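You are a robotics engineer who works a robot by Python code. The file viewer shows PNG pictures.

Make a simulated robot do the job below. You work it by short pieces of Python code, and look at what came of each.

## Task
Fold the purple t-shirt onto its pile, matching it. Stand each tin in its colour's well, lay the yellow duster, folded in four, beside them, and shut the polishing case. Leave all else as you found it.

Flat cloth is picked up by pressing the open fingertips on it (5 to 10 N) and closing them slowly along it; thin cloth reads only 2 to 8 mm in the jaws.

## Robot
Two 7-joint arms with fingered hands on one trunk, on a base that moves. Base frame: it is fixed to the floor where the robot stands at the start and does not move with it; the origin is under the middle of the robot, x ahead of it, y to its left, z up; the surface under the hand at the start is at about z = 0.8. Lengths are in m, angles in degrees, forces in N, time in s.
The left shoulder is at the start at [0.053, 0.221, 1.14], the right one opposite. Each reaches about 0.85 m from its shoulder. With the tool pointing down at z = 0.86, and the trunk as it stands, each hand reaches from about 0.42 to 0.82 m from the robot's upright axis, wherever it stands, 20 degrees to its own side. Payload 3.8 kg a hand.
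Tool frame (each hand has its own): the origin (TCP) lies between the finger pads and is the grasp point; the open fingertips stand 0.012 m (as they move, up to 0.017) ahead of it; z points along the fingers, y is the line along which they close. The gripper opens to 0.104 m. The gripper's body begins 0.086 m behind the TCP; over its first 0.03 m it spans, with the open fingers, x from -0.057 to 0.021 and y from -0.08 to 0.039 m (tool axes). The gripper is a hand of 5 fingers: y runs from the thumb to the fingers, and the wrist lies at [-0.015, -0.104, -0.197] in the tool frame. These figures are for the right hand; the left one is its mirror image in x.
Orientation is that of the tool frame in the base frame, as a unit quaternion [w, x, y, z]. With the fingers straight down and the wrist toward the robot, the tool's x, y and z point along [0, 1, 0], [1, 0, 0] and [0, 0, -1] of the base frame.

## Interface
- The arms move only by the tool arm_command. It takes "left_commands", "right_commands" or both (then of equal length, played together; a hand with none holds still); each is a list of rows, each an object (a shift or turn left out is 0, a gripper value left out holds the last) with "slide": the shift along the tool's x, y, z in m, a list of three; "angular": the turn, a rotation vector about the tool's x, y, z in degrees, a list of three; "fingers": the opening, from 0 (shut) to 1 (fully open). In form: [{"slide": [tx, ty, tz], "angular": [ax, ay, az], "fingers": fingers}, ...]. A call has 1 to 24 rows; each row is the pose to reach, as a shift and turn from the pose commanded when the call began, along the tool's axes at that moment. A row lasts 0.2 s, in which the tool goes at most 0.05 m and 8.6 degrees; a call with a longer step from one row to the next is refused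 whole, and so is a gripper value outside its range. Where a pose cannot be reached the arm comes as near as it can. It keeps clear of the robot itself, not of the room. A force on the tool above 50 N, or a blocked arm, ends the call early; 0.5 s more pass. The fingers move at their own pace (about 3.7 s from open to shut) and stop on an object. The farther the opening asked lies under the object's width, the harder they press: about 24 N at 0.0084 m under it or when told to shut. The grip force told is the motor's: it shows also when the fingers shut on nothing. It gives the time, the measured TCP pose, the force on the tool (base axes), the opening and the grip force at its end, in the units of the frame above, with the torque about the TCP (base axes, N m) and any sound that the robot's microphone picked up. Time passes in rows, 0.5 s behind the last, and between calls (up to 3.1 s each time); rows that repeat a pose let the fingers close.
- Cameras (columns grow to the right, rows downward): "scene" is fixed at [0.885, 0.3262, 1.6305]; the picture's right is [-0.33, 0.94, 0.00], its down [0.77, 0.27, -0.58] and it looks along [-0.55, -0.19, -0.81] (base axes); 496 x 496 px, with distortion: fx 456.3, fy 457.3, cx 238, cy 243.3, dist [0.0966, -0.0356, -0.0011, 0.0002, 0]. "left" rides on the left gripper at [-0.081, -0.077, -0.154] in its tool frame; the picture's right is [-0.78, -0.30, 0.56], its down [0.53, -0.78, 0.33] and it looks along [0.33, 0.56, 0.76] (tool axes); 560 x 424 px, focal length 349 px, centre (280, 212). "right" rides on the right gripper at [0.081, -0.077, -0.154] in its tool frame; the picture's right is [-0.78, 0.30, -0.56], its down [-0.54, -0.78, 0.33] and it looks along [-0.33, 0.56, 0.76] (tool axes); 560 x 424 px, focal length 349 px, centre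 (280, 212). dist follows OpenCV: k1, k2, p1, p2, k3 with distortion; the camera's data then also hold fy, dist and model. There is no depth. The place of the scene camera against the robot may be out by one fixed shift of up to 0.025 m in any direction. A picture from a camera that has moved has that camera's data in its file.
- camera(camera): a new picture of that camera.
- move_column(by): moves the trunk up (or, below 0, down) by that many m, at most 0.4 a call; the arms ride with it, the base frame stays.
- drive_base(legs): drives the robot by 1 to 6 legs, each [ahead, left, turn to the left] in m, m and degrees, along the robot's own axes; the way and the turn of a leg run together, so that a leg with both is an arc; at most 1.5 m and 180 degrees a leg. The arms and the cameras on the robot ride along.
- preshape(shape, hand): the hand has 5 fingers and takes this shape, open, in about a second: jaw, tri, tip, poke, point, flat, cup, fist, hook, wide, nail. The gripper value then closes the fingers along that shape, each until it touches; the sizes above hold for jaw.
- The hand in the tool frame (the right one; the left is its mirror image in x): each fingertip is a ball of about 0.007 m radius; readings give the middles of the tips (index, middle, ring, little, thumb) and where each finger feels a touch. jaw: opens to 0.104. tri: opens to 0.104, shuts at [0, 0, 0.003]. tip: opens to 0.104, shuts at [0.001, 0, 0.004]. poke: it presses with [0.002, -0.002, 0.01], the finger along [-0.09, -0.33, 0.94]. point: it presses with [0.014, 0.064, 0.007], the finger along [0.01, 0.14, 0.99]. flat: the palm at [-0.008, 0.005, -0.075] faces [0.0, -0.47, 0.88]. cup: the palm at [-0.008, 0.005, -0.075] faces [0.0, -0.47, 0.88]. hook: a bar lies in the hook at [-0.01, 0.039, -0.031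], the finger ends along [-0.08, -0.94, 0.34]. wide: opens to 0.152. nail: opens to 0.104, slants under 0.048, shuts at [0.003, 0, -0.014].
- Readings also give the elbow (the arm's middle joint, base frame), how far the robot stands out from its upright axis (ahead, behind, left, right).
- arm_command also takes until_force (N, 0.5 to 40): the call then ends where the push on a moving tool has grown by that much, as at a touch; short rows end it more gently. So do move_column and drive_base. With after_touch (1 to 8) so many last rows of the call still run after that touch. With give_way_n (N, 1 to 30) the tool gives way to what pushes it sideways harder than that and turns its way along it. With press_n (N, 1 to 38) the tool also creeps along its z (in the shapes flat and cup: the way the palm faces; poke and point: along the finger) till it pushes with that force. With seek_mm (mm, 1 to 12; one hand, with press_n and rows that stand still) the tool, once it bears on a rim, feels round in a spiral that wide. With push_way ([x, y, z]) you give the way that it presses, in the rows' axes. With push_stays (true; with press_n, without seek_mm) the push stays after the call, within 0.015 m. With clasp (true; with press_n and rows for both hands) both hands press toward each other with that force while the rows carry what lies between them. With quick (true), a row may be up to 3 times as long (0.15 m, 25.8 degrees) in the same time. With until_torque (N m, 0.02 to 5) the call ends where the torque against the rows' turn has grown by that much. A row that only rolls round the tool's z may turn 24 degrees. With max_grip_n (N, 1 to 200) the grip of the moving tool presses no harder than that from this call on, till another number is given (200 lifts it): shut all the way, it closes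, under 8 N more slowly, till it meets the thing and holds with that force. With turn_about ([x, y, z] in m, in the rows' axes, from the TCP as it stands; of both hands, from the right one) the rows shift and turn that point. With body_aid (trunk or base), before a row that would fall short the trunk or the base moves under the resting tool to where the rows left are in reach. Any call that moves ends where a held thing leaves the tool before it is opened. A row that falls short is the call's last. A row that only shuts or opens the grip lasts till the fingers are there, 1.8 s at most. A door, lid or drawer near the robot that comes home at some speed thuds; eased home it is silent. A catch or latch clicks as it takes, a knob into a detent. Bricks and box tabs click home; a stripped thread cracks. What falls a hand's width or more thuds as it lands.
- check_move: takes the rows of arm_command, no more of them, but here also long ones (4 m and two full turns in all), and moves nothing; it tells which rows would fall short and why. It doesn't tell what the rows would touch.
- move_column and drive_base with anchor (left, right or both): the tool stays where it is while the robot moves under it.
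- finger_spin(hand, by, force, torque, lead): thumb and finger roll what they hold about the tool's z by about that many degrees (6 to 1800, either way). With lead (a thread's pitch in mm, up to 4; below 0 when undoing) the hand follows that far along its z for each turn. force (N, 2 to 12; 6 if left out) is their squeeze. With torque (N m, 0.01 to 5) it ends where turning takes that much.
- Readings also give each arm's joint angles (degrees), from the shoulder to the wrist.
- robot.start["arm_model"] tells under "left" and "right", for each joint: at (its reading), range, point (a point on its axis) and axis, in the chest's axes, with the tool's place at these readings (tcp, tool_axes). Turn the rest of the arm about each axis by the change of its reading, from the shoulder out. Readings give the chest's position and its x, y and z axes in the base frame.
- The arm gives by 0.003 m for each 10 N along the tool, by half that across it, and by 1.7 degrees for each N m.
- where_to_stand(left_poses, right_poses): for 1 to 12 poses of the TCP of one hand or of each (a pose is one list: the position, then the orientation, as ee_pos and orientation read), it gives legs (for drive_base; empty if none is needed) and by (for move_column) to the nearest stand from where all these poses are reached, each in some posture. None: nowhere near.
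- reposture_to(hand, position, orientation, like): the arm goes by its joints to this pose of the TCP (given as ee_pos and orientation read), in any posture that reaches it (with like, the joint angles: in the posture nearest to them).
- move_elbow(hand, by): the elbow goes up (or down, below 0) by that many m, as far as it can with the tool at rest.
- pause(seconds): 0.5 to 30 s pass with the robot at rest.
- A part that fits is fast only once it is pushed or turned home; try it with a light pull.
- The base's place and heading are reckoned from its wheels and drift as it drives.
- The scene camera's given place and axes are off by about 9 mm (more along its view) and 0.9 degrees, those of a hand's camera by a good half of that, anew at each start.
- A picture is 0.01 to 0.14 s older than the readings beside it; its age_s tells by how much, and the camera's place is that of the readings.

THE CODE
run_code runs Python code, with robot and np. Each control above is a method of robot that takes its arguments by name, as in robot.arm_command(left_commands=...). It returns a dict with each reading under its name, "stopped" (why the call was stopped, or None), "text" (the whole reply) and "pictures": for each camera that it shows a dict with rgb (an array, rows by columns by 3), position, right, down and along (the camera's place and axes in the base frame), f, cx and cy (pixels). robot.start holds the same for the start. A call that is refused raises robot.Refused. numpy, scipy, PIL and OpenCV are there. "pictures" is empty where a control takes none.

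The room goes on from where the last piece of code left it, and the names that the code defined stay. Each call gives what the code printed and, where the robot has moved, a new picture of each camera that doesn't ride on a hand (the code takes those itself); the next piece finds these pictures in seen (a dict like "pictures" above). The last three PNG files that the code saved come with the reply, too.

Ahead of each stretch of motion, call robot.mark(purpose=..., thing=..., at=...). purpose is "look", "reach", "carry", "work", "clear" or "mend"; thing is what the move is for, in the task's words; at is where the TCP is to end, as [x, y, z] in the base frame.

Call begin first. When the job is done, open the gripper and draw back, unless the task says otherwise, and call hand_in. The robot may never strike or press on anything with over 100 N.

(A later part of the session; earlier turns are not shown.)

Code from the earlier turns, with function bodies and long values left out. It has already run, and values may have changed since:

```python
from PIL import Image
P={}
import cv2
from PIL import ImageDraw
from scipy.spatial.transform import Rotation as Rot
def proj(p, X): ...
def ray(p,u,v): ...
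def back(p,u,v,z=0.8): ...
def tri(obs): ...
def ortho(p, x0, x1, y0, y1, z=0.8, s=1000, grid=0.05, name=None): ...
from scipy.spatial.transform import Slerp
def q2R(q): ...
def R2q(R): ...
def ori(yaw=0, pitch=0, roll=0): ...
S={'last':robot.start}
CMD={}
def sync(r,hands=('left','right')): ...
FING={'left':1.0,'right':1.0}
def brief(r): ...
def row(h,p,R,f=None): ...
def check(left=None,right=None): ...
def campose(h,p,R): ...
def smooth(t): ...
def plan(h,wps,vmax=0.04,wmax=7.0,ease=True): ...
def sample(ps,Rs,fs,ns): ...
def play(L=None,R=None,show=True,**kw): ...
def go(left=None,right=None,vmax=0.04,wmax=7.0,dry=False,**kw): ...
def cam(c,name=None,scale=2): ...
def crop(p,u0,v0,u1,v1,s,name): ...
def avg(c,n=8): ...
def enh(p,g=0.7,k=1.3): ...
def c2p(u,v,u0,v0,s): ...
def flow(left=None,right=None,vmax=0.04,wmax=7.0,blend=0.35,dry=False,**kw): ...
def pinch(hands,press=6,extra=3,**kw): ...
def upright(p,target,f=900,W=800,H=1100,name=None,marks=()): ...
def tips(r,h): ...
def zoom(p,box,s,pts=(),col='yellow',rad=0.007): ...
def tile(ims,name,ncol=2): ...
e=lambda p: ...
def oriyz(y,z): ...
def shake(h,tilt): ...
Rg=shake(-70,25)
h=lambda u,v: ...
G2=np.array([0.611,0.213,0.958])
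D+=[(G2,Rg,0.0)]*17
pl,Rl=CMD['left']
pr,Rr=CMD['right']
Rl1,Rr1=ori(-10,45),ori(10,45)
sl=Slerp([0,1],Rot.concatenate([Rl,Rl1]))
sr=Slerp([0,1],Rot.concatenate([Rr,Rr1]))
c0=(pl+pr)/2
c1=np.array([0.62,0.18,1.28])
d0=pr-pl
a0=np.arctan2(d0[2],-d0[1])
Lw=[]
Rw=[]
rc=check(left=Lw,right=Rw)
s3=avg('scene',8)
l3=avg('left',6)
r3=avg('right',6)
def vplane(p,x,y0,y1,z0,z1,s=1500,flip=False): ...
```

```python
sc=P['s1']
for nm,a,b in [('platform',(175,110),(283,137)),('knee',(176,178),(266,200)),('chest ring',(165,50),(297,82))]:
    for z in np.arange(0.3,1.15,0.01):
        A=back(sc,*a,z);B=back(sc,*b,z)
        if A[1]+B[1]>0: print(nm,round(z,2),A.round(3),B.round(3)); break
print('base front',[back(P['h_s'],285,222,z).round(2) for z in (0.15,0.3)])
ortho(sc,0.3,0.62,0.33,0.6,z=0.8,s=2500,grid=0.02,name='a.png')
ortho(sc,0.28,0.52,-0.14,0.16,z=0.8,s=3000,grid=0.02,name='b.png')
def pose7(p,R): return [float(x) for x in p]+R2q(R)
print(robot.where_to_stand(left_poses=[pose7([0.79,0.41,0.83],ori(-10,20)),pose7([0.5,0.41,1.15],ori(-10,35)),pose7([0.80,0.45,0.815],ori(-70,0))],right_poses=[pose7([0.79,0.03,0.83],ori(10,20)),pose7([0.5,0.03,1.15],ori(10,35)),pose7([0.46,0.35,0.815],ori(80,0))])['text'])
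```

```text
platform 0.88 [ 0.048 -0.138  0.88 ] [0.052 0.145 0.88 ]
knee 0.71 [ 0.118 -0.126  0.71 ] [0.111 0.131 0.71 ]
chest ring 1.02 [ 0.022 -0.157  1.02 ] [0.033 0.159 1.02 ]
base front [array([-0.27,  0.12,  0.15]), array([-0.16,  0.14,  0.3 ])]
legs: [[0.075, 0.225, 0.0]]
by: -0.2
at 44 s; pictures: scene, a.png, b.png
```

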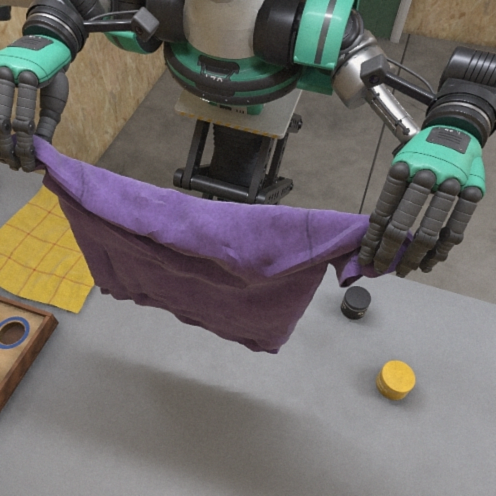

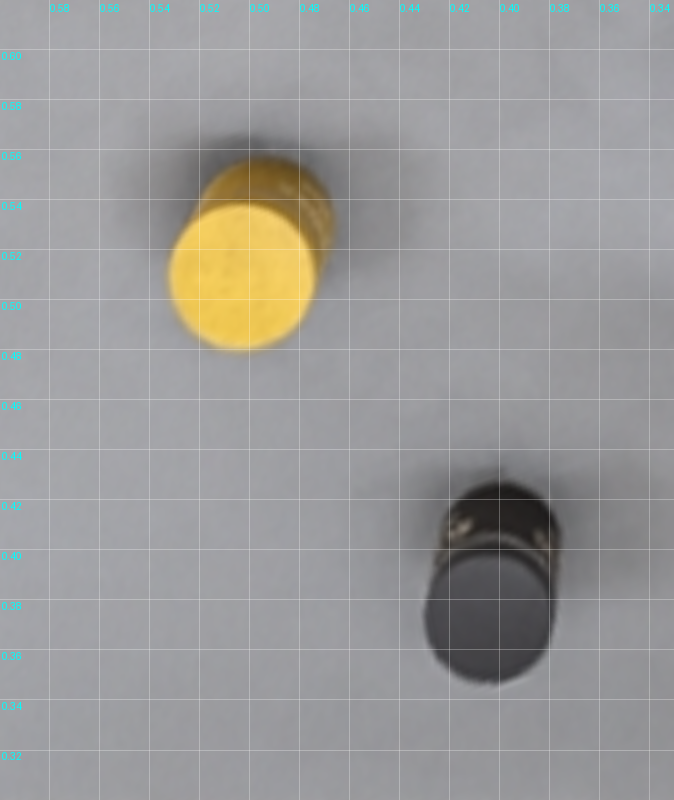

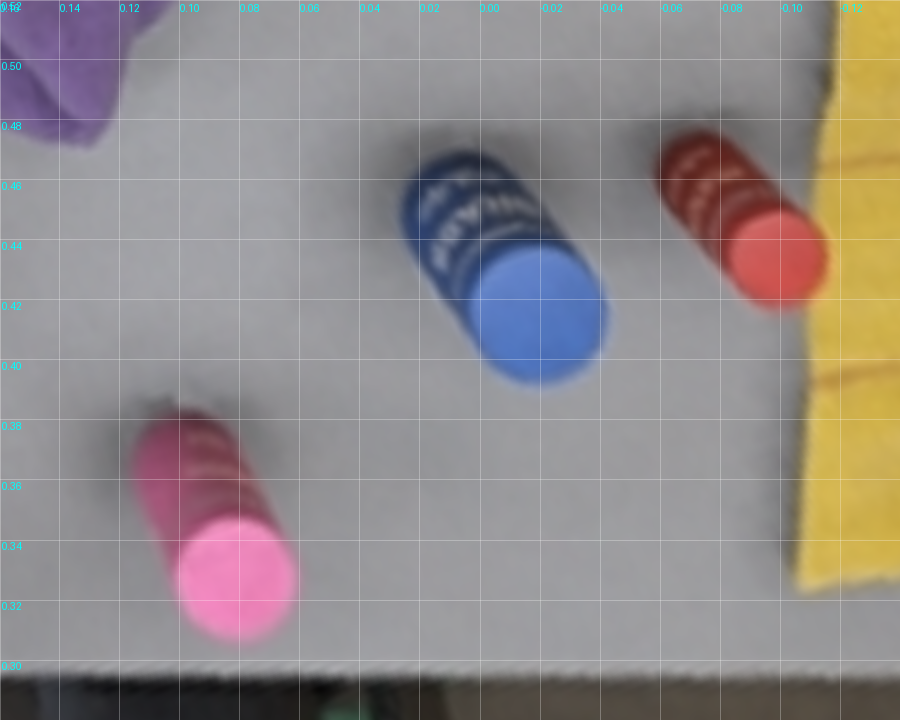

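```python
from scipy.optimize import least_squares
AM=robot.start['arm_model']
def fk(h,q):
    m=AM[h]; R=np.eye(3); t=np.zeros(3); pts=[]
    for i in range(7):
        a=np.array(m['axis'][i]); a/=np.linalg.norm(a); c=np.array(m['point'][i]); pts.append(R@c+t)
        Ri=Rot.from_rotvec(a*np.radians(q[i]-m['at'][i])).as_matrix()
        t=t+R@(c-Ri@c); R=R@Ri
    return R@np.array(m['tcp'])+t, R@np.array(m['tool_axes']).T, np.array(pts)
def chest(r): return np.array(r['chest position']),np.array(r['chest axes']).T
def ik(h,p,R,C,q0):
    cp,cR=C; pt=cR.T@(np.asarray(p)-cp); Rt=cR.T@R.as_matrix(); rg=np.array(AM[h]['range'])
    def f(q):
        a,B,_=fk(h,q); return np.r_[(a-pt)*1000,Rot.from_matrix(Rt.T@B).as_rotvec()*300,(q-q0)*0.004]
    q0=np.clip(np.array(q0,float),rg[:,0]+2.1,rg[:,1]-2.1)
    s=least_squares(f,q0,bounds=(rg[:,0]+2,rg[:,1]-2)); pts=fk(h,s.x)[2]@cR.T+cp
    return s.x,np.linalg.norm(s.fun[:3]),np.linalg.norm(s.fun[3:6])/300*57.3,pts
r=S['last']; C=chest(r)
for h_ in('left','right'):
    a,B,pts=fk(h_,r[h_+'_joint angles']); print(C[1]@a+C[0],r[h_+'_ee_pos'])
def tryik(h,poses,base=(0,0,0),C=None,q=None):
    r=S['last']; C=C or chest(r); x,y,th=r['robot x, y, heading']
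    Rz=Rot.from_euler('z',base[2]-th,degrees=True).as_matrix()
    C=(Rz@(C[0]-[x,y,0])+[base[0],base[1],0],Rz@C[1]); q=np.array(q if q is not None else r[h+'_joint angles'])
    for p,R in poses:
        q,ep,er,pts=ik(h,p,R,C,q); print(h,np.round(p,3),'err mm %.0f deg %.0f'%(ep,er),q.round(0),'elbow',pts[3].round(2),'wrist',pts[5].round(2))
B=(0.09,0.22,0)
tryik('left',[([0.62,0.37,1.28],ori(-10,45)),([0.50,0.44,1.16],ori(-25,25)),([0.66,0.44,0.98],ori(-15,30)),([0.83,0.44,0.825],ori(-10,35)),([0.86,0.32,0.813],ori(-10,10)),([0.79,0.45,0.813],ori(-70,0)),([0.79,0.17,0.83],ori(-70,0)),([0.51,0.075,0.813],ori(-90,0))],B)
tryik('right',[([0.62,-0.01,1.28],ori(10,45)),([0.50,0.045,1.16],ori(25,25)),([0.66,0.045,0.98],ori(15,30)),([0.83,0.045,0.825],ori(10,35)),([0.51,0.365,0.813],ori(90,0))],B)
```

```text
[0.62018285 0.37067362 1.28020745] [0.6204, 0.3709, 1.2804]
[ 0.62019725 -0.00861203  1.27801478] [0.6206, -0.0086, 1.2773]
left [0.62 0.37 1.28] err mm 0 deg 0 [ 76.  35. -22. 125.  34. -90.  35.] elbow [0.38 0.6  1.07] wrist [0.41 0.42 1.35]
left [0.5  0.44 1.16] err mm 0 deg 0 [  49.   34.   14.  140.   64. -109.   17.] elbow [0.32 0.61 0.98] wrist [0.34 0.53 1.29]
left [0.66 0.44 0.98] err mm 0 deg 0 [ 22.  27.   0. 124.  32. -66.   4.] elbow [0.23 0.57 0.89] wrist [0.48 0.5  1.1 ]
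left [0.83  0.44  0.825] err mm 0 deg 0 [ 38.  15. -11.  71.  28. -27. -10.] elbow [0.31 0.51 0.91] wrist [0.64 0.49 0.93]
left [0.86  0.32  0.813] err mm 0 deg 0 [ 67.  -2. -20.  35.  13. -45.   4.] elbow [0.41 0.42 1.01] wrist [0.73 0.36 0.99]
left [0.79  0.45  0.813] err mm 16 deg 2 [ 83.  14. -46.  11.  86. -73. -84.] elbow [0.43 0.49 1.08] wrist [0.74 0.55 1.01]
left [0.79 0.17 0.83] err mm 24 deg 3 [ 85. -10. -61.  11.  89. -58. -61.] elbow [0.42 0.37 1.09] wrist [0.73 0.28 1.03]
left [0.51  0.075 0.813] err mm 0 deg 0 [ 67.  13. -75.  90.  72. -61. -22.] elbow [0.39 0.48 0.99] wrist [0.53 0.18 1.01]
right [ 0.62 -0.01  1.28] err mm 0 deg 0 [123.  77. -77. 124.  61. -55.  49.] elbow [ 0.22 -0.28  1.18] wrist [ 0.41 -0.06  1.35]
right [0.5   0.045 1.16 ] err mm 1 deg 0 [131.  88. -85. 142.  86. -60.  38.] elbow [ 0.17 -0.29  1.16] wrist [ 0.35 -0.04  1.3 ]
right [0.66  0.045 0.98 ] err mm 0 deg 0 [ 96.  71. -95. 125.  24. -41.  71.] elbow [ 0.27 -0.27  1.13] wrist [ 0.48 -0.02  1.1 ]
right [0.83  0.045 0.825] err mm 0 deg 0 [ 71.  38. -83.  71. -10. -23.  90.] elbow [ 0.36 -0.16  1.03] wrist [ 0.64 -0.    0.93]
right [0.51  0.365 0.813] err mm 0 deg 0 [ 120.   -3. -137.   90.  -12.   15.  118.] elbow [0.42 0.04 1.23] wrist [0.52 0.26 1.01]
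at 44 s; pictures: none, as the robot has not moved
```

```python
robot.mark(purpose='carry',thing='purple t-shirt (step up to the free part of the table)',at=[0.62,0.37,1.28])
r=robot.drive_base(legs=[[0.10,0.21,0]],anchor='both'); sync(r); brief(r)
print(r['robot x, y, heading'],r['chest position'],r['left_elbow'],r['right_elbow'],r['stands out'])
```

```text
t 49.4 stopped None
  left [0.621, 0.3682, 1.2804] y [ 0.7  -0.12  0.71] z [ 0.7  -0.13 -0.71] F [-0.3, -0.1, -0.4] w 0.0 g 24.2 J [75.8, 39.7, -20.8, 127.0, 37.2, -88.7, 36.3]
  right [0.6199, -0.0105, 1.2775] y [0.7  0.12 0.7 ] z [ 0.69  0.12 -0.71] F [0.1, 0.1, -0.4] w 0.0057 g 23.6 J [119.0, 76.6, -71.5, 126.3, 59.5, -57.8, 50.9]
[0.0964, 0.2068, -0.5] [0.1132, 0.2098, 1.1467] [0.3778, 0.6081, 1.077] [0.2358, -0.289, 1.1829] [0.55, 0.39, 0.48, 0.57]
at 49 s; pictures: scene
```

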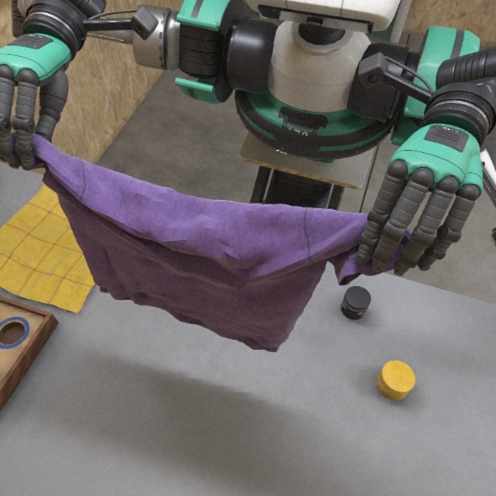

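```python
yl,yr=0.437,0.044
Lw=[([0.535,yl-0.005,1.21],ori(-20,33),0),([0.505,yl,1.125],ori(-22,22),0)]
Rw=[([0.535,yr,1.21],ori(20,33),0),([0.505,yr,1.125],ori(22,22),0)]
rest=[([0.60,1.01],18,22),([0.72,0.90],14,22),([0.82,0.828],10,20)]
L2=[([x,yl,z],ori(-a,b),0) for (x,z),a,b in rest]; R2=[([x,yr,z],ori(a,b),0) for (x,z),a,b in rest]
rc=check(left=Lw+L2,right=Rw+R2)
if rc['text'].startswith('every row'):
    robot.mark(purpose='work',thing='purple t-shirt (lay it out face down)',at=[0.82,yl,0.828])
    r=flow(left=Lw,right=Rw,vmax=0.02)
    s=avg('scene',3); crop(enh(s),80,120,440,400,3,'a.png'); cam('left','b.png',1.5); cam('right','c.png',1.5)
```

```text
right hand would fall short: row 2, 3 (row 2: joint 4 at its end (1 is at the shoulder); short by 0.031 m and 3.0 degrees; another posture of the arm reaches the last pose; with body_aid the robot looks for a place from which the rows are in reach)
left fingertips at the last pose, as now bent (base frame): [[0.822, 0.43, 0.826], [0.824, 0.446, 0.825], [0.825, 0.464, 0.829], [0.824, 0.48, 0.841], [0.814, 0.439, 0.823]]
right fingertips at the last pose, as now bent (base frame): [[0.836, 0.052, 0.83], [0.836, 0.036, 0.829], [0.83, 0.019, 0.831], [0.83, 0.002, 0.842], [0.819, 0.047, 0.828]]
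at 52 s; pictures: scene
```

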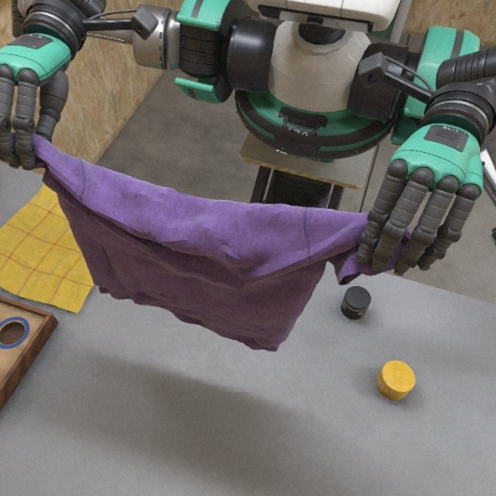

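```python
for yaw,pit in [(22,10),(35,15),(35,5),(45,15)]:
    Lw=[([0.54,yl-0.005,1.21],ori(-yaw+5,pit+12),0),([0.505,yl,1.125],ori(-yaw,pit),0)]
    Rw=[([0.54,yr,1.21],ori(yaw-5,pit+12),0),([0.505,yr,1.125],ori(yaw,pit),0)]
    rest=[([0.60,1.01],yaw-5,pit),([0.72,0.90],18,18),([0.82,0.828],10,20)]
    L2=[([x,yl,z],ori(-a,b),0) for (x,z),a,b in rest]; R2=[([x,yr,z],ori(a,b),0) for (x,z),a,b in rest]
    rc=robot.check_move(left_commands=[row('left',*w[:2]) for w in Lw+L2],right_commands=[row('right',*w[:2]) for w in Rw+R2]); print(yaw,pit,rc['text'].split('\nleft fingertips')[0])
```

```text
22 10 every row is in reach
35 15 every row is in reach
35 5 every row is in reach
45 15 every row is in reach
at 52 s; pictures: scene
```

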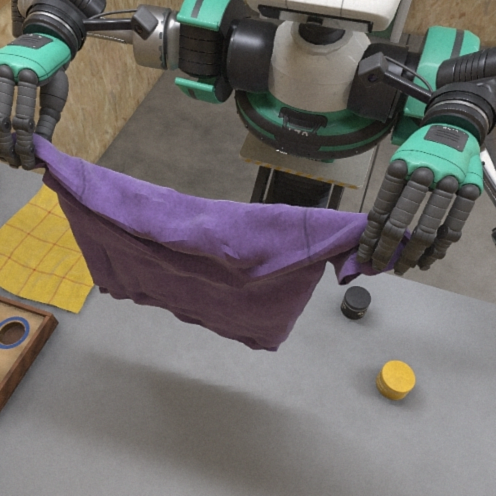

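```python
print(CMD['left'][0],CMD['right'][0])
yaw,pit=28,13
Lw=[([0.54,yl-0.005,1.21],ori(-yaw+5,pit+12),0),([0.505,yl,1.125],ori(-yaw,pit),0)]
Rw=[([0.54,yr,1.21],ori(yaw-5,pit+12),0),([0.505,yr,1.125],ori(yaw,pit),0)]
rc=check(left=Lw,right=Rw)
if rc['text'].startswith('every row'):
    robot.mark(purpose='work',thing='purple t-shirt (lay it out face down)',at=[0.82,yl,0.828])
    r=flow(left=Lw,right=Rw,vmax=0.02)
    s=avg('scene',3); crop(enh(s),80,120,440,400,3,'a.png'); cam('left','b.png',1.5); cam('right','c.png',1.5)
```

```text
[0.621  0.3682 1.2804] [ 0.6199 -0.0105  1.2775]
every row is in reach
left fingertips at the last pose, as now bent (base frame): [[0.504, 0.429, 1.122], [0.511, 0.444, 1.121], [0.517, 0.461, 1.126], [0.523, 0.476, 1.137], [0.498, 0.44, 1.121]]
right fingertips at the last pose, as now bent (base frame): [[0.517, 0.056, 1.124], [0.522, 0.041, 1.123], [0.522, 0.023, 1.127], [0.528, 0.008, 1.139], [0.502, 0.046, 1.125]]
t 55.1 stopped None
  left [0.5041, 0.437, 1.1256] y [ 0.86 -0.46  0.23] z [ 0.2  -0.11 -0.97] F [-0.3, -0.2, -0.1] w 0.0 g 24.6 J [43.3, 56.0, 9.4, 136.0, 80.1, -97.6, 20.1]
  right [0.5044, 0.0438, 1.125] y [0.86 0.45 0.23] z [ 0.2   0.11 -0.97] F [-0.1, 0.4, -0.2] w 0.0053 g 23.9 J [113.8, 81.1, -71.4, 138.5, 89.8, -67.7, 35.5]
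  left joints allow a turn about the tool's z of [190.0, -150.0]
  right joints allow a turn about the tool's z of [150.0, -200.0]
at 56 s; pictures: scene, a.png, b.png, c.png
```

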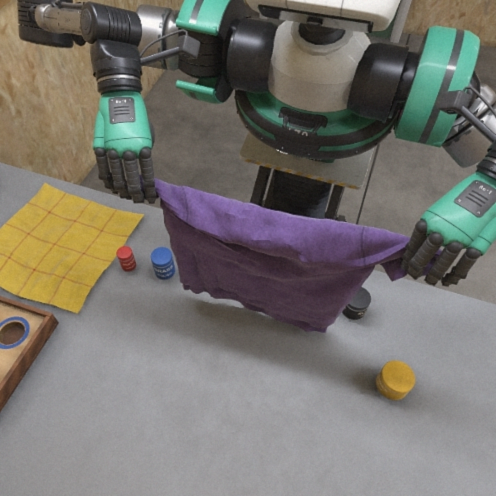

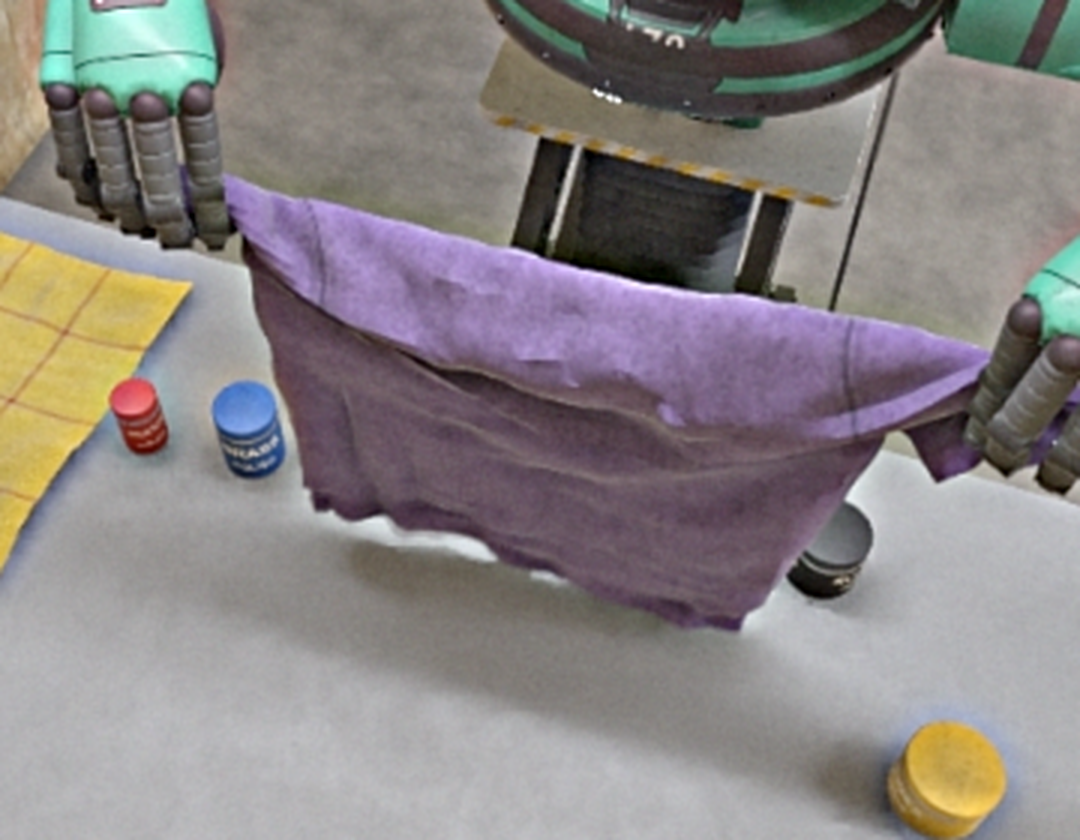

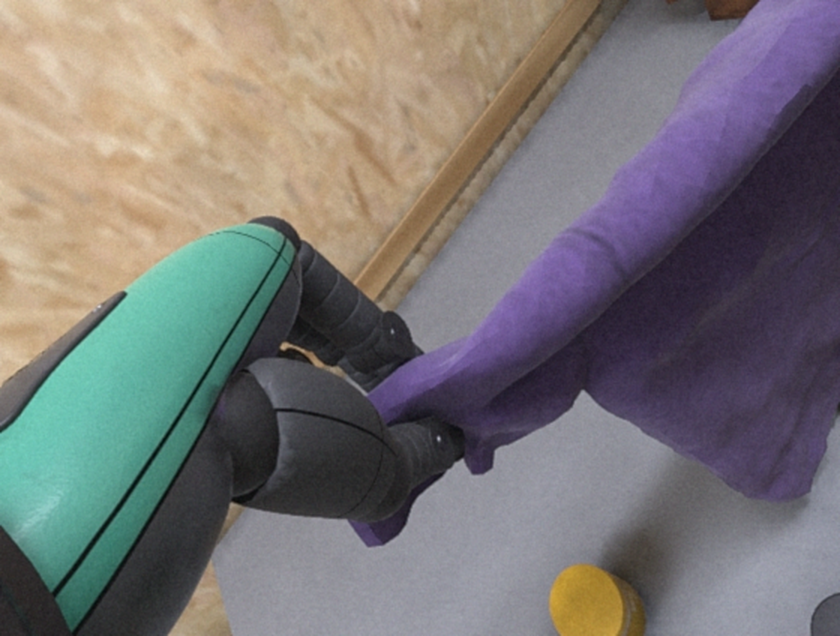

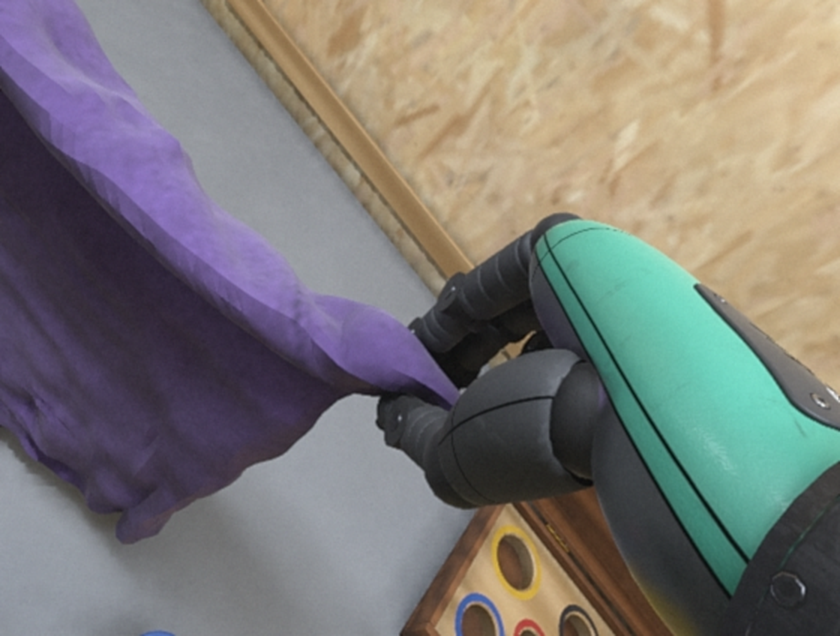

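```python
rest=[([0.52,1.075],27,13),([0.61,0.985],22,14),([0.72,0.90],15,17),([0.795,0.862],10,20)]
L2=[([x,yl,z],ori(-a,b),0) for (x,z),a,b in rest]; R2=[([x,yr,z],ori(a,b),0) for (x,z),a,b in rest]
rc=check(left=L2,right=R2)
if rc['text'].startswith('every row'):
    r=flow(left=L2,right=R2,vmax=0.022)
    s=avg('scene',3); ortho(enh(s),0.4,0.92,-0.1,0.55,z=0.81,s=1600,name='a.png'); cam('left','b.png',1.5); cam('right','c.png',1.5)
    print(r['left_elbow'],r['right_elbow'])
```

```text
every row is in reach
left fingertips at the last pose, as now bent (base frame): [[0.797, 0.43, 0.86], [0.8, 0.446, 0.859], [0.8, 0.464, 0.863], [0.799, 0.48, 0.874], [0.789, 0.44, 0.857]]
right fingertips at the last pose, as now bent (base frame): [[0.81, 0.052, 0.863], [0.809, 0.036, 0.862], [0.805, 0.019, 0.865], [0.805, 0.002, 0.876], [0.792, 0.048, 0.862]]
t 61.4 stopped None
  left [0.795, 0.437, 0.8629] y [ 0.93 -0.16  0.34] z [ 0.34 -0.06 -0.94] F [-0.4, -0.3, 0.1] w 0.0 g 24.3 J [42.3, 27.6, -21.3, 84.1, 28.5, -51.1, 8.4]
  right [0.7955, 0.0446, 0.8626] y [0.93 0.16 0.34] z [ 0.34  0.06 -0.94] F [0.2, 0.5, 0.1] w 0.0052 g 23.8 J [84.4, 43.3, -91.2, 84.3, 31.7, -36.1, 61.9]
  left joints allow a turn about the tool's z of [80.0, -130.0]
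  right joints allow a turn about the tool's z of [120.0, -20.0]
[0.3228, 0.5561, 0.9368] [0.377, -0.1909, 1.0839]
at 62 s; pictures: scene, a.png, b.png, c.png
```

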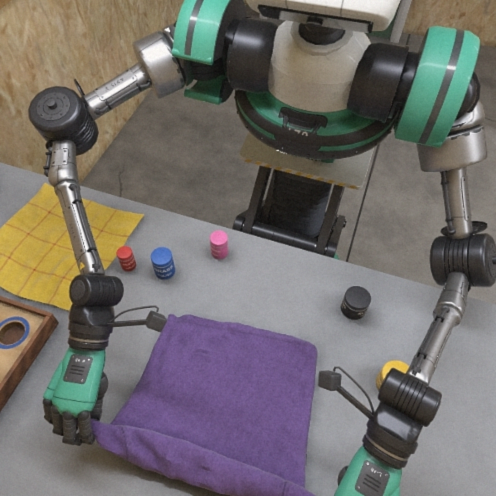

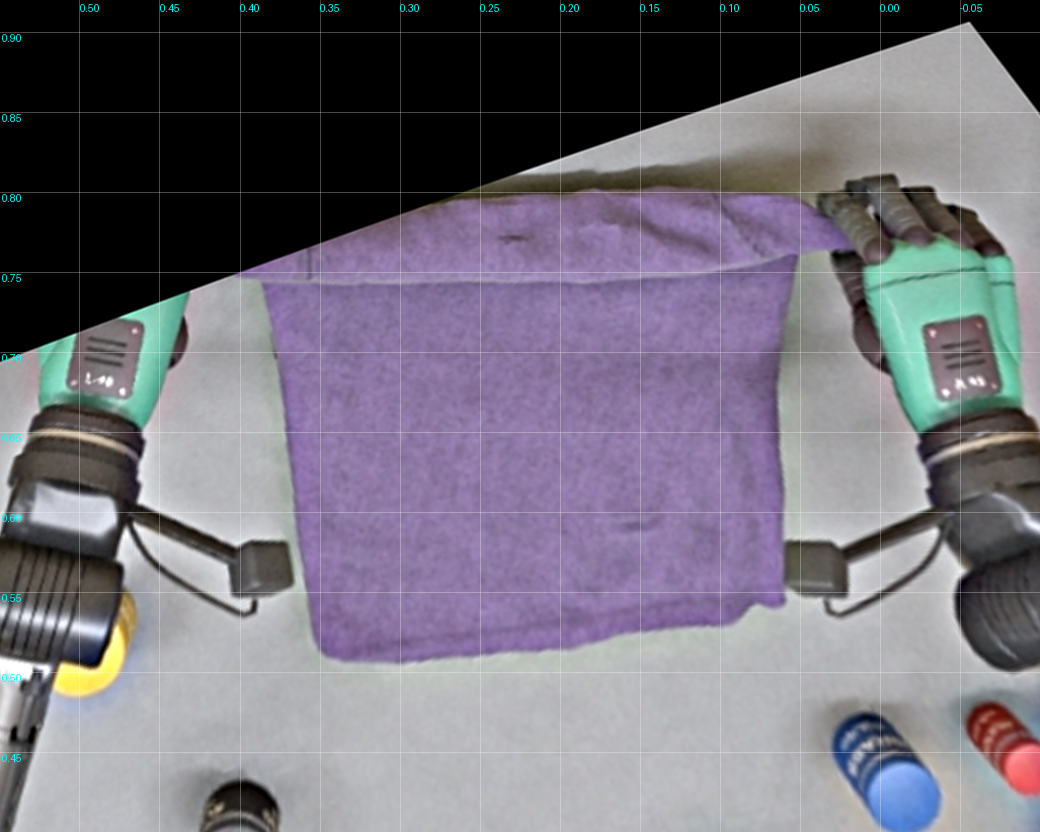

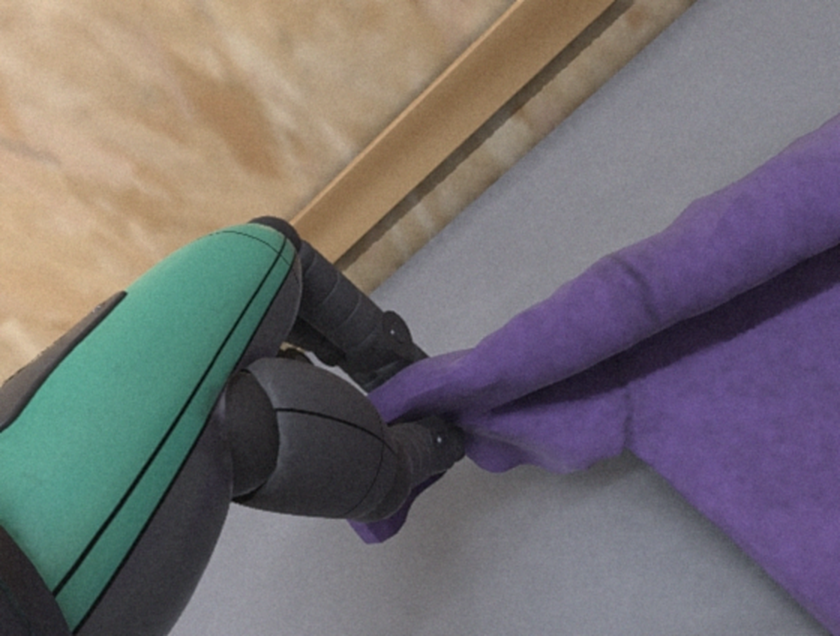

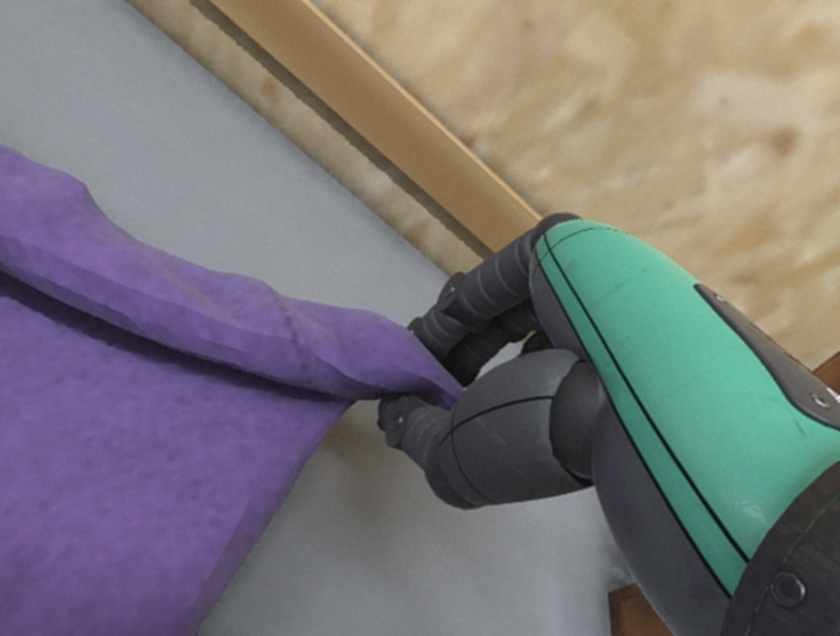

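```python
rest=[([0.805,0.85],8,4),([0.79,0.829],6,-6),([0.76,0.823],5,-3)]
L2=[([x,yl,z],ori(-a,b),0) for (x,z),a,b in rest]; R2=[([x,yr,z],ori(a,b),0) for (x,z),a,b in rest]
rc=check(left=L2,right=R2)
if rc['text'].startswith('every row'):
    r=flow(left=L2,right=R2,vmax=0.012,wmax=4)
    s=avg('scene',3); ortho(enh(s),0.4,0.92,-0.1,0.55,z=0.81,s=1600,name='a.png'); cam('left','b.png',1.5); cam('right','c.png',1.5)
    print(r['left_elbow'],r['right_elbow'])
```

```text
every row is in reach
left fingertips at the last pose, as now bent (base frame): [[0.761, 0.43, 0.82], [0.762, 0.446, 0.819], [0.762, 0.464, 0.824], [0.765, 0.48, 0.836], [0.752, 0.439, 0.821]]
right fingertips at the last pose, as now bent (base frame): [[0.774, 0.051, 0.818], [0.772, 0.034, 0.818], [0.768, 0.018, 0.823], [0.771, 0.002, 0.835], [0.758, 0.047, 0.824]]
t 64.6 stopped None
  left [0.7603, 0.4372, 0.8237] y [ 0.99 -0.09 -0.05] z [-0.05  0.01 -1.  ] F [0.1, -0.2, 0.2] w 0.0 g 24.2 J [50.6, 24.3, -25.9, 75.1, 29.1, -73.0, 11.9]
  right [0.7602, 0.044, 0.8227] y [ 1.    0.08 -0.06] z [-0.06 -0.   -1.  ] F [0.1, -0.1, 0.2] w 0.005 g 24.0 J [89.9, 35.7, -96.3, 74.5, 62.3, -50.7, 45.5]
  left joints allow a turn about the tool's z of [60.0, -90.0]
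  right joints allow a turn about the tool's z of [80.0, -70.0]
[0.3549, 0.538, 0.9571] [0.4017, -0.1591, 1.1]
at 65 s; pictures: scene, a.png, b.png, c.png
```

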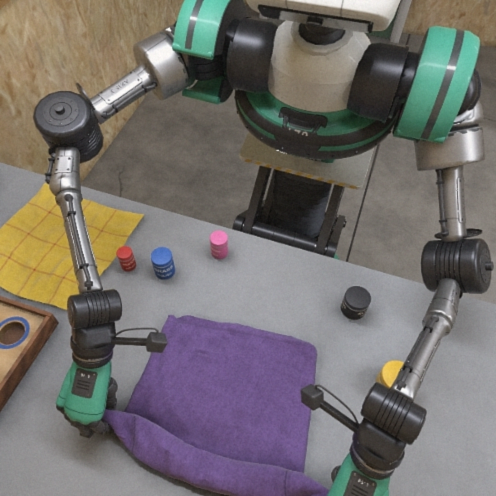

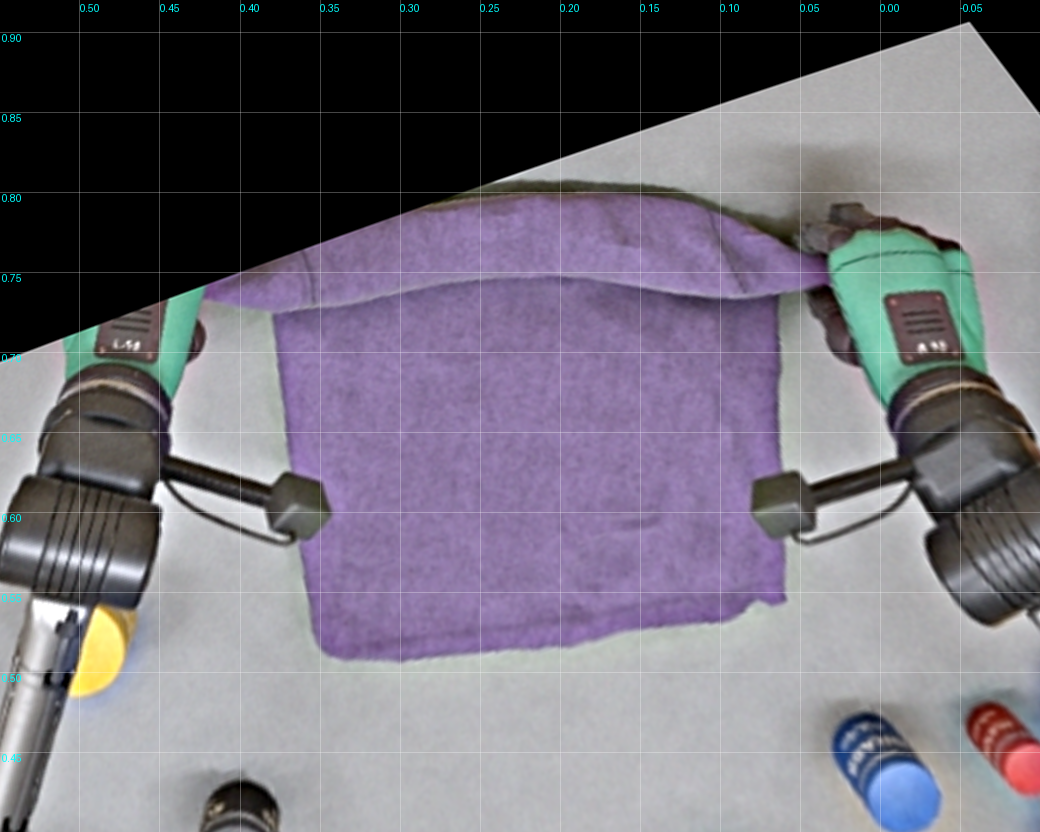

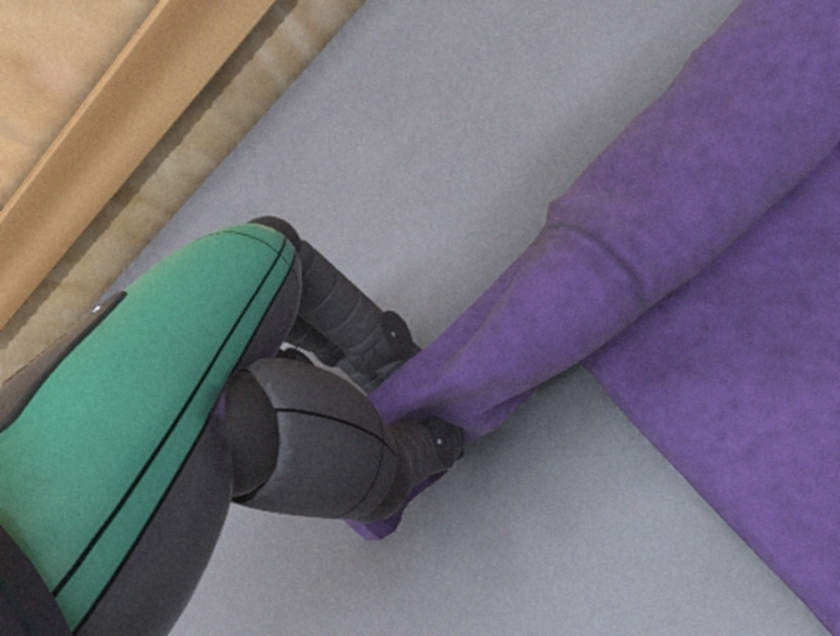

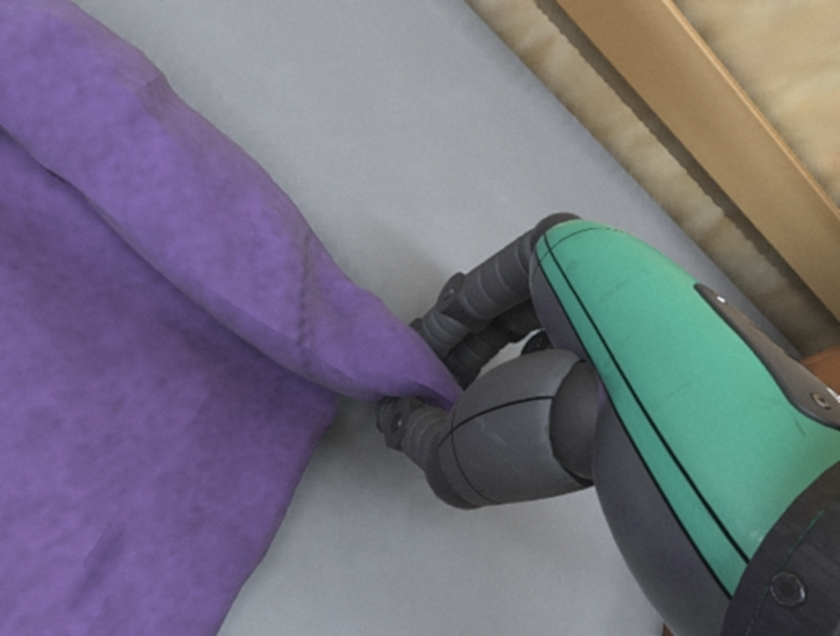

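```python
robot.mark(purpose='clear',thing='purple t-shirt (let go of the sleeves)',at=[0.75,0.45,0.91])
pl,Rl=CMD['left']; pr,Rr=CMD['right']
L=[(pl+[0,0,0.001*k],Rl,0.4) for k in range(7)]; R=[(pr+[0,0,0.001*k],Rr,0.4) for k in range(7)]
D=flow(left=[(pl+[-0.005,0.012,0.08],ori(-5,0),0.4),([0.62,0.36,0.93],ori(-3,0),0.36),([0.545,0.327,0.875],ori(-2,0),0.36)],
       right=[(pr+[-0.005,-0.012,0.08],ori(5,0),0.4),([0.63,0.07,0.93],ori(8,0),0.36),([0.572,0.086,0.875],ori(10,0),0.36)],vmax=0.033,dry=True)
D['left']=[(p+np.array([0,0,0.006])*(i<2),Rr_,f) for i,(p,Rr_,f) in enumerate(D['left'])]
D['right']=[(p+np.array([0,0,0.006])*(i<2),Rr_,f) for i,(p,Rr_,f) in enumerate(D['right'])]
rc=check(left=[D['left'][-1]],right=[D['right'][-1]])
if rc['text'].startswith('every row'):
    robot.mark(purpose='reach',thing='purple t-shirt (from the sleeves to the hem corners)',at=[0.545,0.327,0.815])
    r=play(L+D['left'],R+D['right'])
    s=avg('scene',3); l=avg('left',3); rr=avg('right',3)
    ortho(enh(s),0.4,0.92,-0.1,0.55,z=0.805,s=1600,name='a.png')
    tile([ortho(enh(l),0.45,0.95,0.15,0.55,z=0.805,s=1600),ortho(enh(rr),0.45,0.95,-0.1,0.3,z=0.805,s=1600)],'b.png')
```

```text
every row is in reach
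left fingertips at the last pose, as now bent (base frame): [[0.547, 0.32, 0.871], [0.547, 0.336, 0.87], [0.546, 0.354, 0.875], [0.548, 0.37, 0.887], [0.538, 0.328, 0.872]]
right fingertips at the last pose, as now bent (base frame): [[0.586, 0.094, 0.87], [0.585, 0.077, 0.87], [0.582, 0.06, 0.875], [0.586, 0.045, 0.887], [0.568, 0.088, 0.874]]
t 70.2 stopped None
  left [0.545, 0.3271, 0.8751] y [ 1.   -0.03  0.  ] z [ 0. -0. -1.] F [-0.1, 0.0, 0.4] w 0.0382 g 0.0 J [27.2, 30.3, -31.4, 132.2, 15.1, -98.8, 41.6]
  right [0.5725, 0.0864, 0.8752] y [0.98 0.17 0.  ] z [ 0.  0. -1.] F [0.3, 0.1, -0.1] w 0.0373 g 0.1 J [94.9, 56.9, -99.0, 126.4, 46.2, -65.5, 70.4]
  left joints allow a turn about the tool's z of [230.0, -20.0]
  right joints allow a turn about the tool's z of [110.0, -220.0]
at 70 s; pictures: scene, a.png, b.png
```

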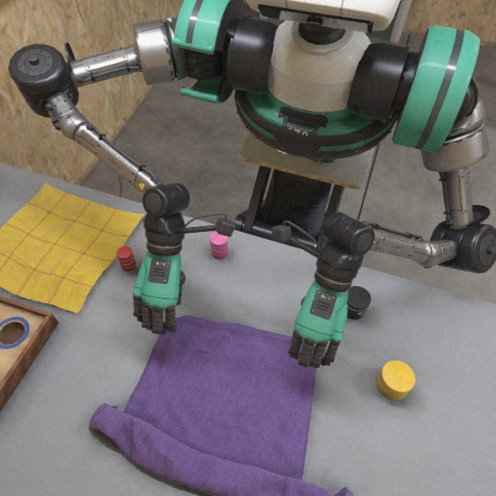

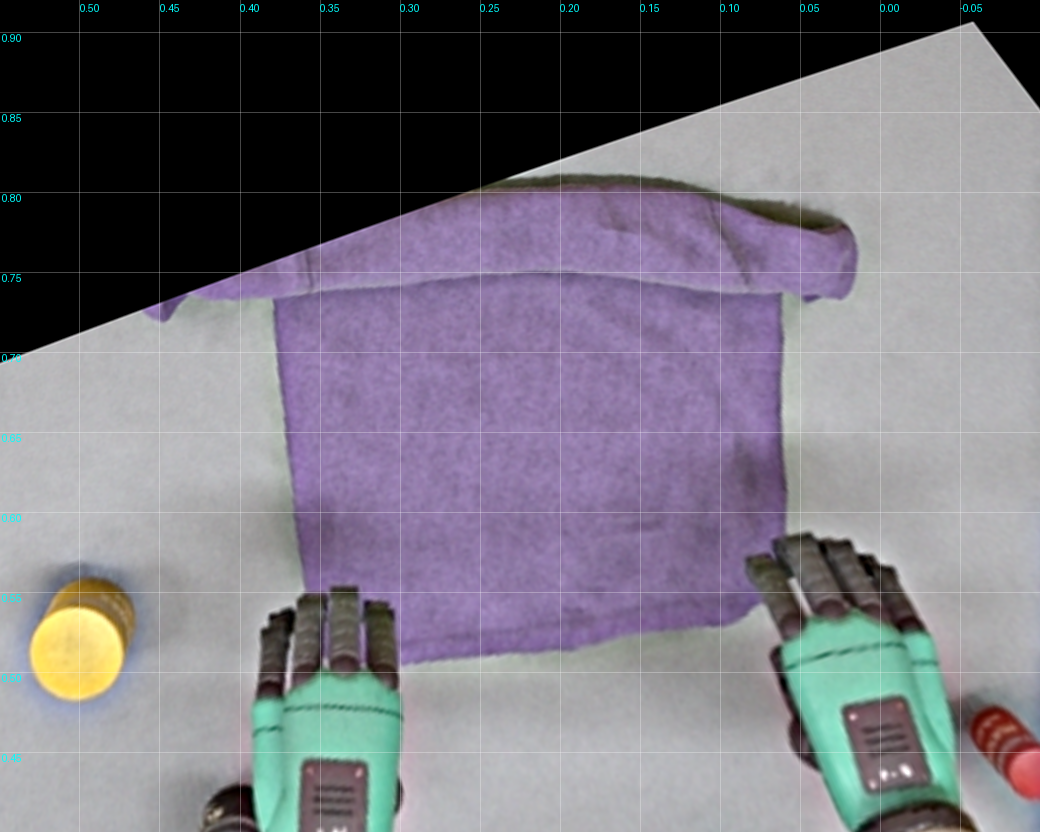

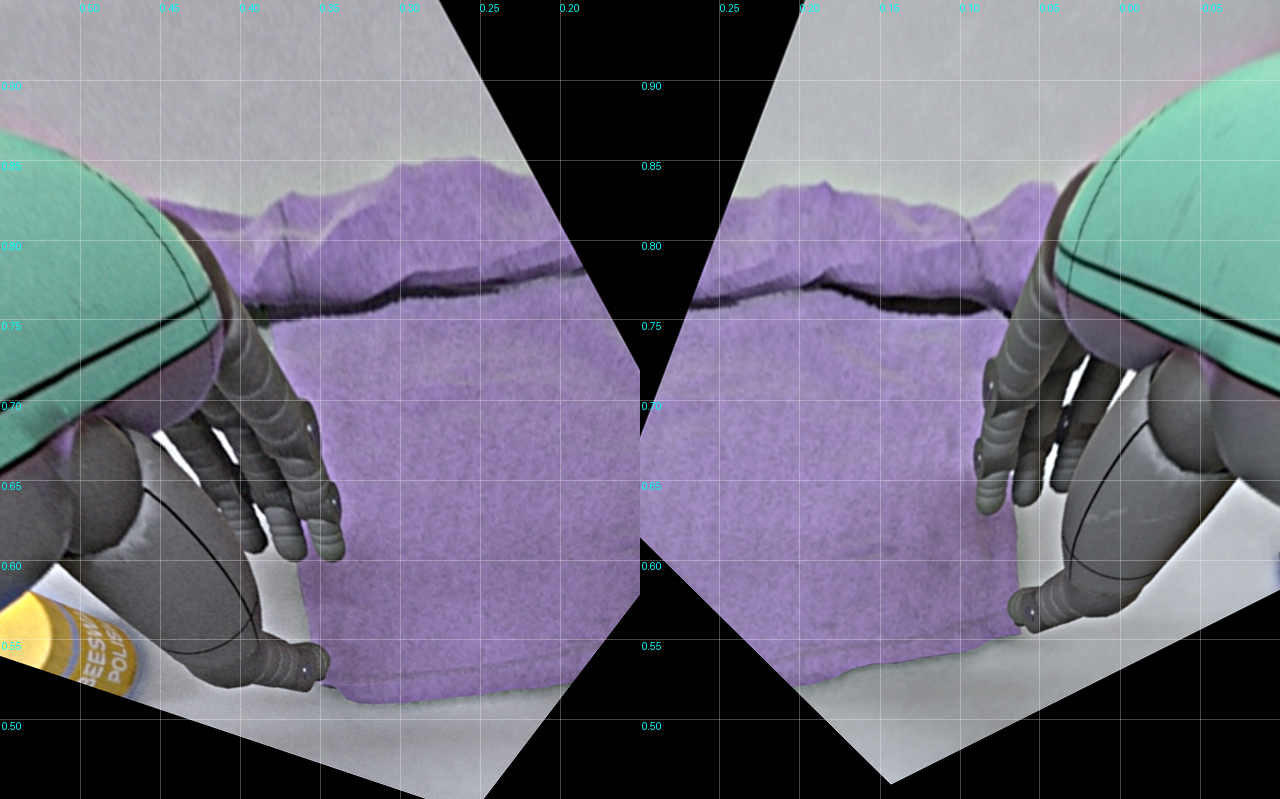

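```python
r=S['last']; print(r['left_elbow'],r['right_elbow'],r['left_fingertips'],r['right_fingertips'])
tryik('left',[([0.538,0.327,0.815],ori(-2,0))],base=r['robot x, y, heading'])
rc=check(left=[([0.538,0.327,0.815],ori(-2,0))],right=[([0.577,0.088,0.815],ori(10,0))])
```

```text
[0.2611, 0.564, 0.9029] [0.3339, -0.241, 1.1251] [[-0.0064, 0.0261, 0.0032], [0.0106, 0.0254, 0.0037], [0.0271, 0.0253, 0.0], [0.0425, 0.0294, -0.0127], [0.0004, -0.026, 0.0026]] [[0.0064, 0.0262, 0.0044], [-0.0111, 0.0258, 0.0048], [-0.0279, 0.0261, 0.0009], [-0.0429, 0.0286, -0.0121], [-0.0002, -0.0269, 0.0028]]
left [0.538 0.327 0.815] err mm 0 deg 0 [ 20.  33. -34. 129.  10. -89.  44.] elbow [0.23 0.57 0.9 ] wrist [0.43 0.35 1.01]
every row is in reach
left fingertips at the last pose, as now bent (base frame): [[0.564, 0.32, 0.811], [0.565, 0.337, 0.811], [0.565, 0.353, 0.815], [0.569, 0.369, 0.827], [0.512, 0.328, 0.812]]
right fingertips at the last pose, as now bent (base frame): [[0.602, 0.099, 0.812], [0.605, 0.082, 0.811], [0.607, 0.065, 0.815], [0.612, 0.051, 0.827], [0.55, 0.083, 0.812]]
at 70 s; pictures: scene
```

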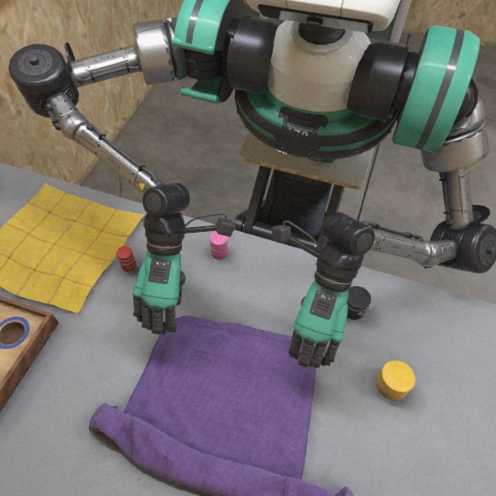

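```python
def pinch2(hands,press=6,pre=5,extra=3,**kw):
    n=int(np.ceil(max(FING[h] for h in hands)*3.7/0.2))+1
    D={h:([(CMD[h][0],CMD[h][1],FING[h])]*pre+[(CMD[h][0],CMD[h][1],max(0,FING[h]*(1-(k+1)/n))) for k in range(n+extra)])[:24] for h in hands}
    return play(D.get('left'),D.get('right'),press_n=press,**kw)
robot.mark(purpose='reach',thing='purple t-shirt (hem corners)',at=[0.538,0.327,0.815])
r=robot.move_elbow(hand='left',by=0.14); S['last']=r; print(r['left_elbow'],r['left_joint angles'],r['left_ee_pos'])
r=flow(left=[([0.538,0.327,0.819],ori(-2,0))],right=[([0.577,0.088,0.819],ori(10,0))],vmax=0.02)
robot.mark(purpose='work',thing='purple t-shirt (pinch the hem corners)',at=[0.538,0.327,0.815])
r=pinch2(['left','right'])
cam('left','b.png',1.5); cam('right','c.png',1.5)
```

```text
[0.3201, 0.651, 1.042] [64.7, 54.2, -69.6, 132.1, 35.4, -84.6, 71.1] [0.5455, 0.3271, 0.8746]
t 73.1 stopped None
  left [0.5389, 0.3272, 0.819] y [ 1.   -0.03  0.01] z [ 0.01 -0.   -1.  ] F [-0.3, -0.1, 0.3] w 0.0382 g 0.1 J [60.0, 54.4, -75.1, 129.8, 26.9, -78.9, 73.9]
  right [0.5768, 0.0883, 0.8189] y [0.98 0.17 0.  ] z [ 0.  0. -1.] F [0.2, 0.1, 0.0] w 0.0373 g 0.0 J [88.3, 54.4, -101.4, 122.0, 37.7, -61.4, 73.5]
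  left joints allow a turn about the tool's z of [240.0, -100.0]
  right joints allow a turn about the tool's z of [110.0, -220.0]
t 79.0 stopped None
  left [0.538, 0.3263, 0.8147] y [ 1.   -0.04  0.01] z [ 0.01 -0.   -1.  ] F [-0.6, -0.6, 7.4] w 0.0061 g 24.0 J [59.3, 54.2, -75.2, 129.4, 26.1, -78.4, 73.9]
  right [0.5778, 0.0883, 0.8128] y [0.98 0.17 0.01] z [ 0.01  0.01 -1.  ] F [1.1, -0.5, 7.6] w 0.0072 g 23.9 J [87.2, 54.2, -101.5, 121.4, 36.1, -60.6, 74.0]
  left_mean force [0.15, 0.29, 5.5]
  right_mean force [0.58, -0.13, 5.27]
  left joints allow a turn about the tool's z of [230.0, -100.0]
  right joints allow a turn about the tool's z of [120.0, -210.0]
at 79 s; pictures: scene, b.png, c.png
```

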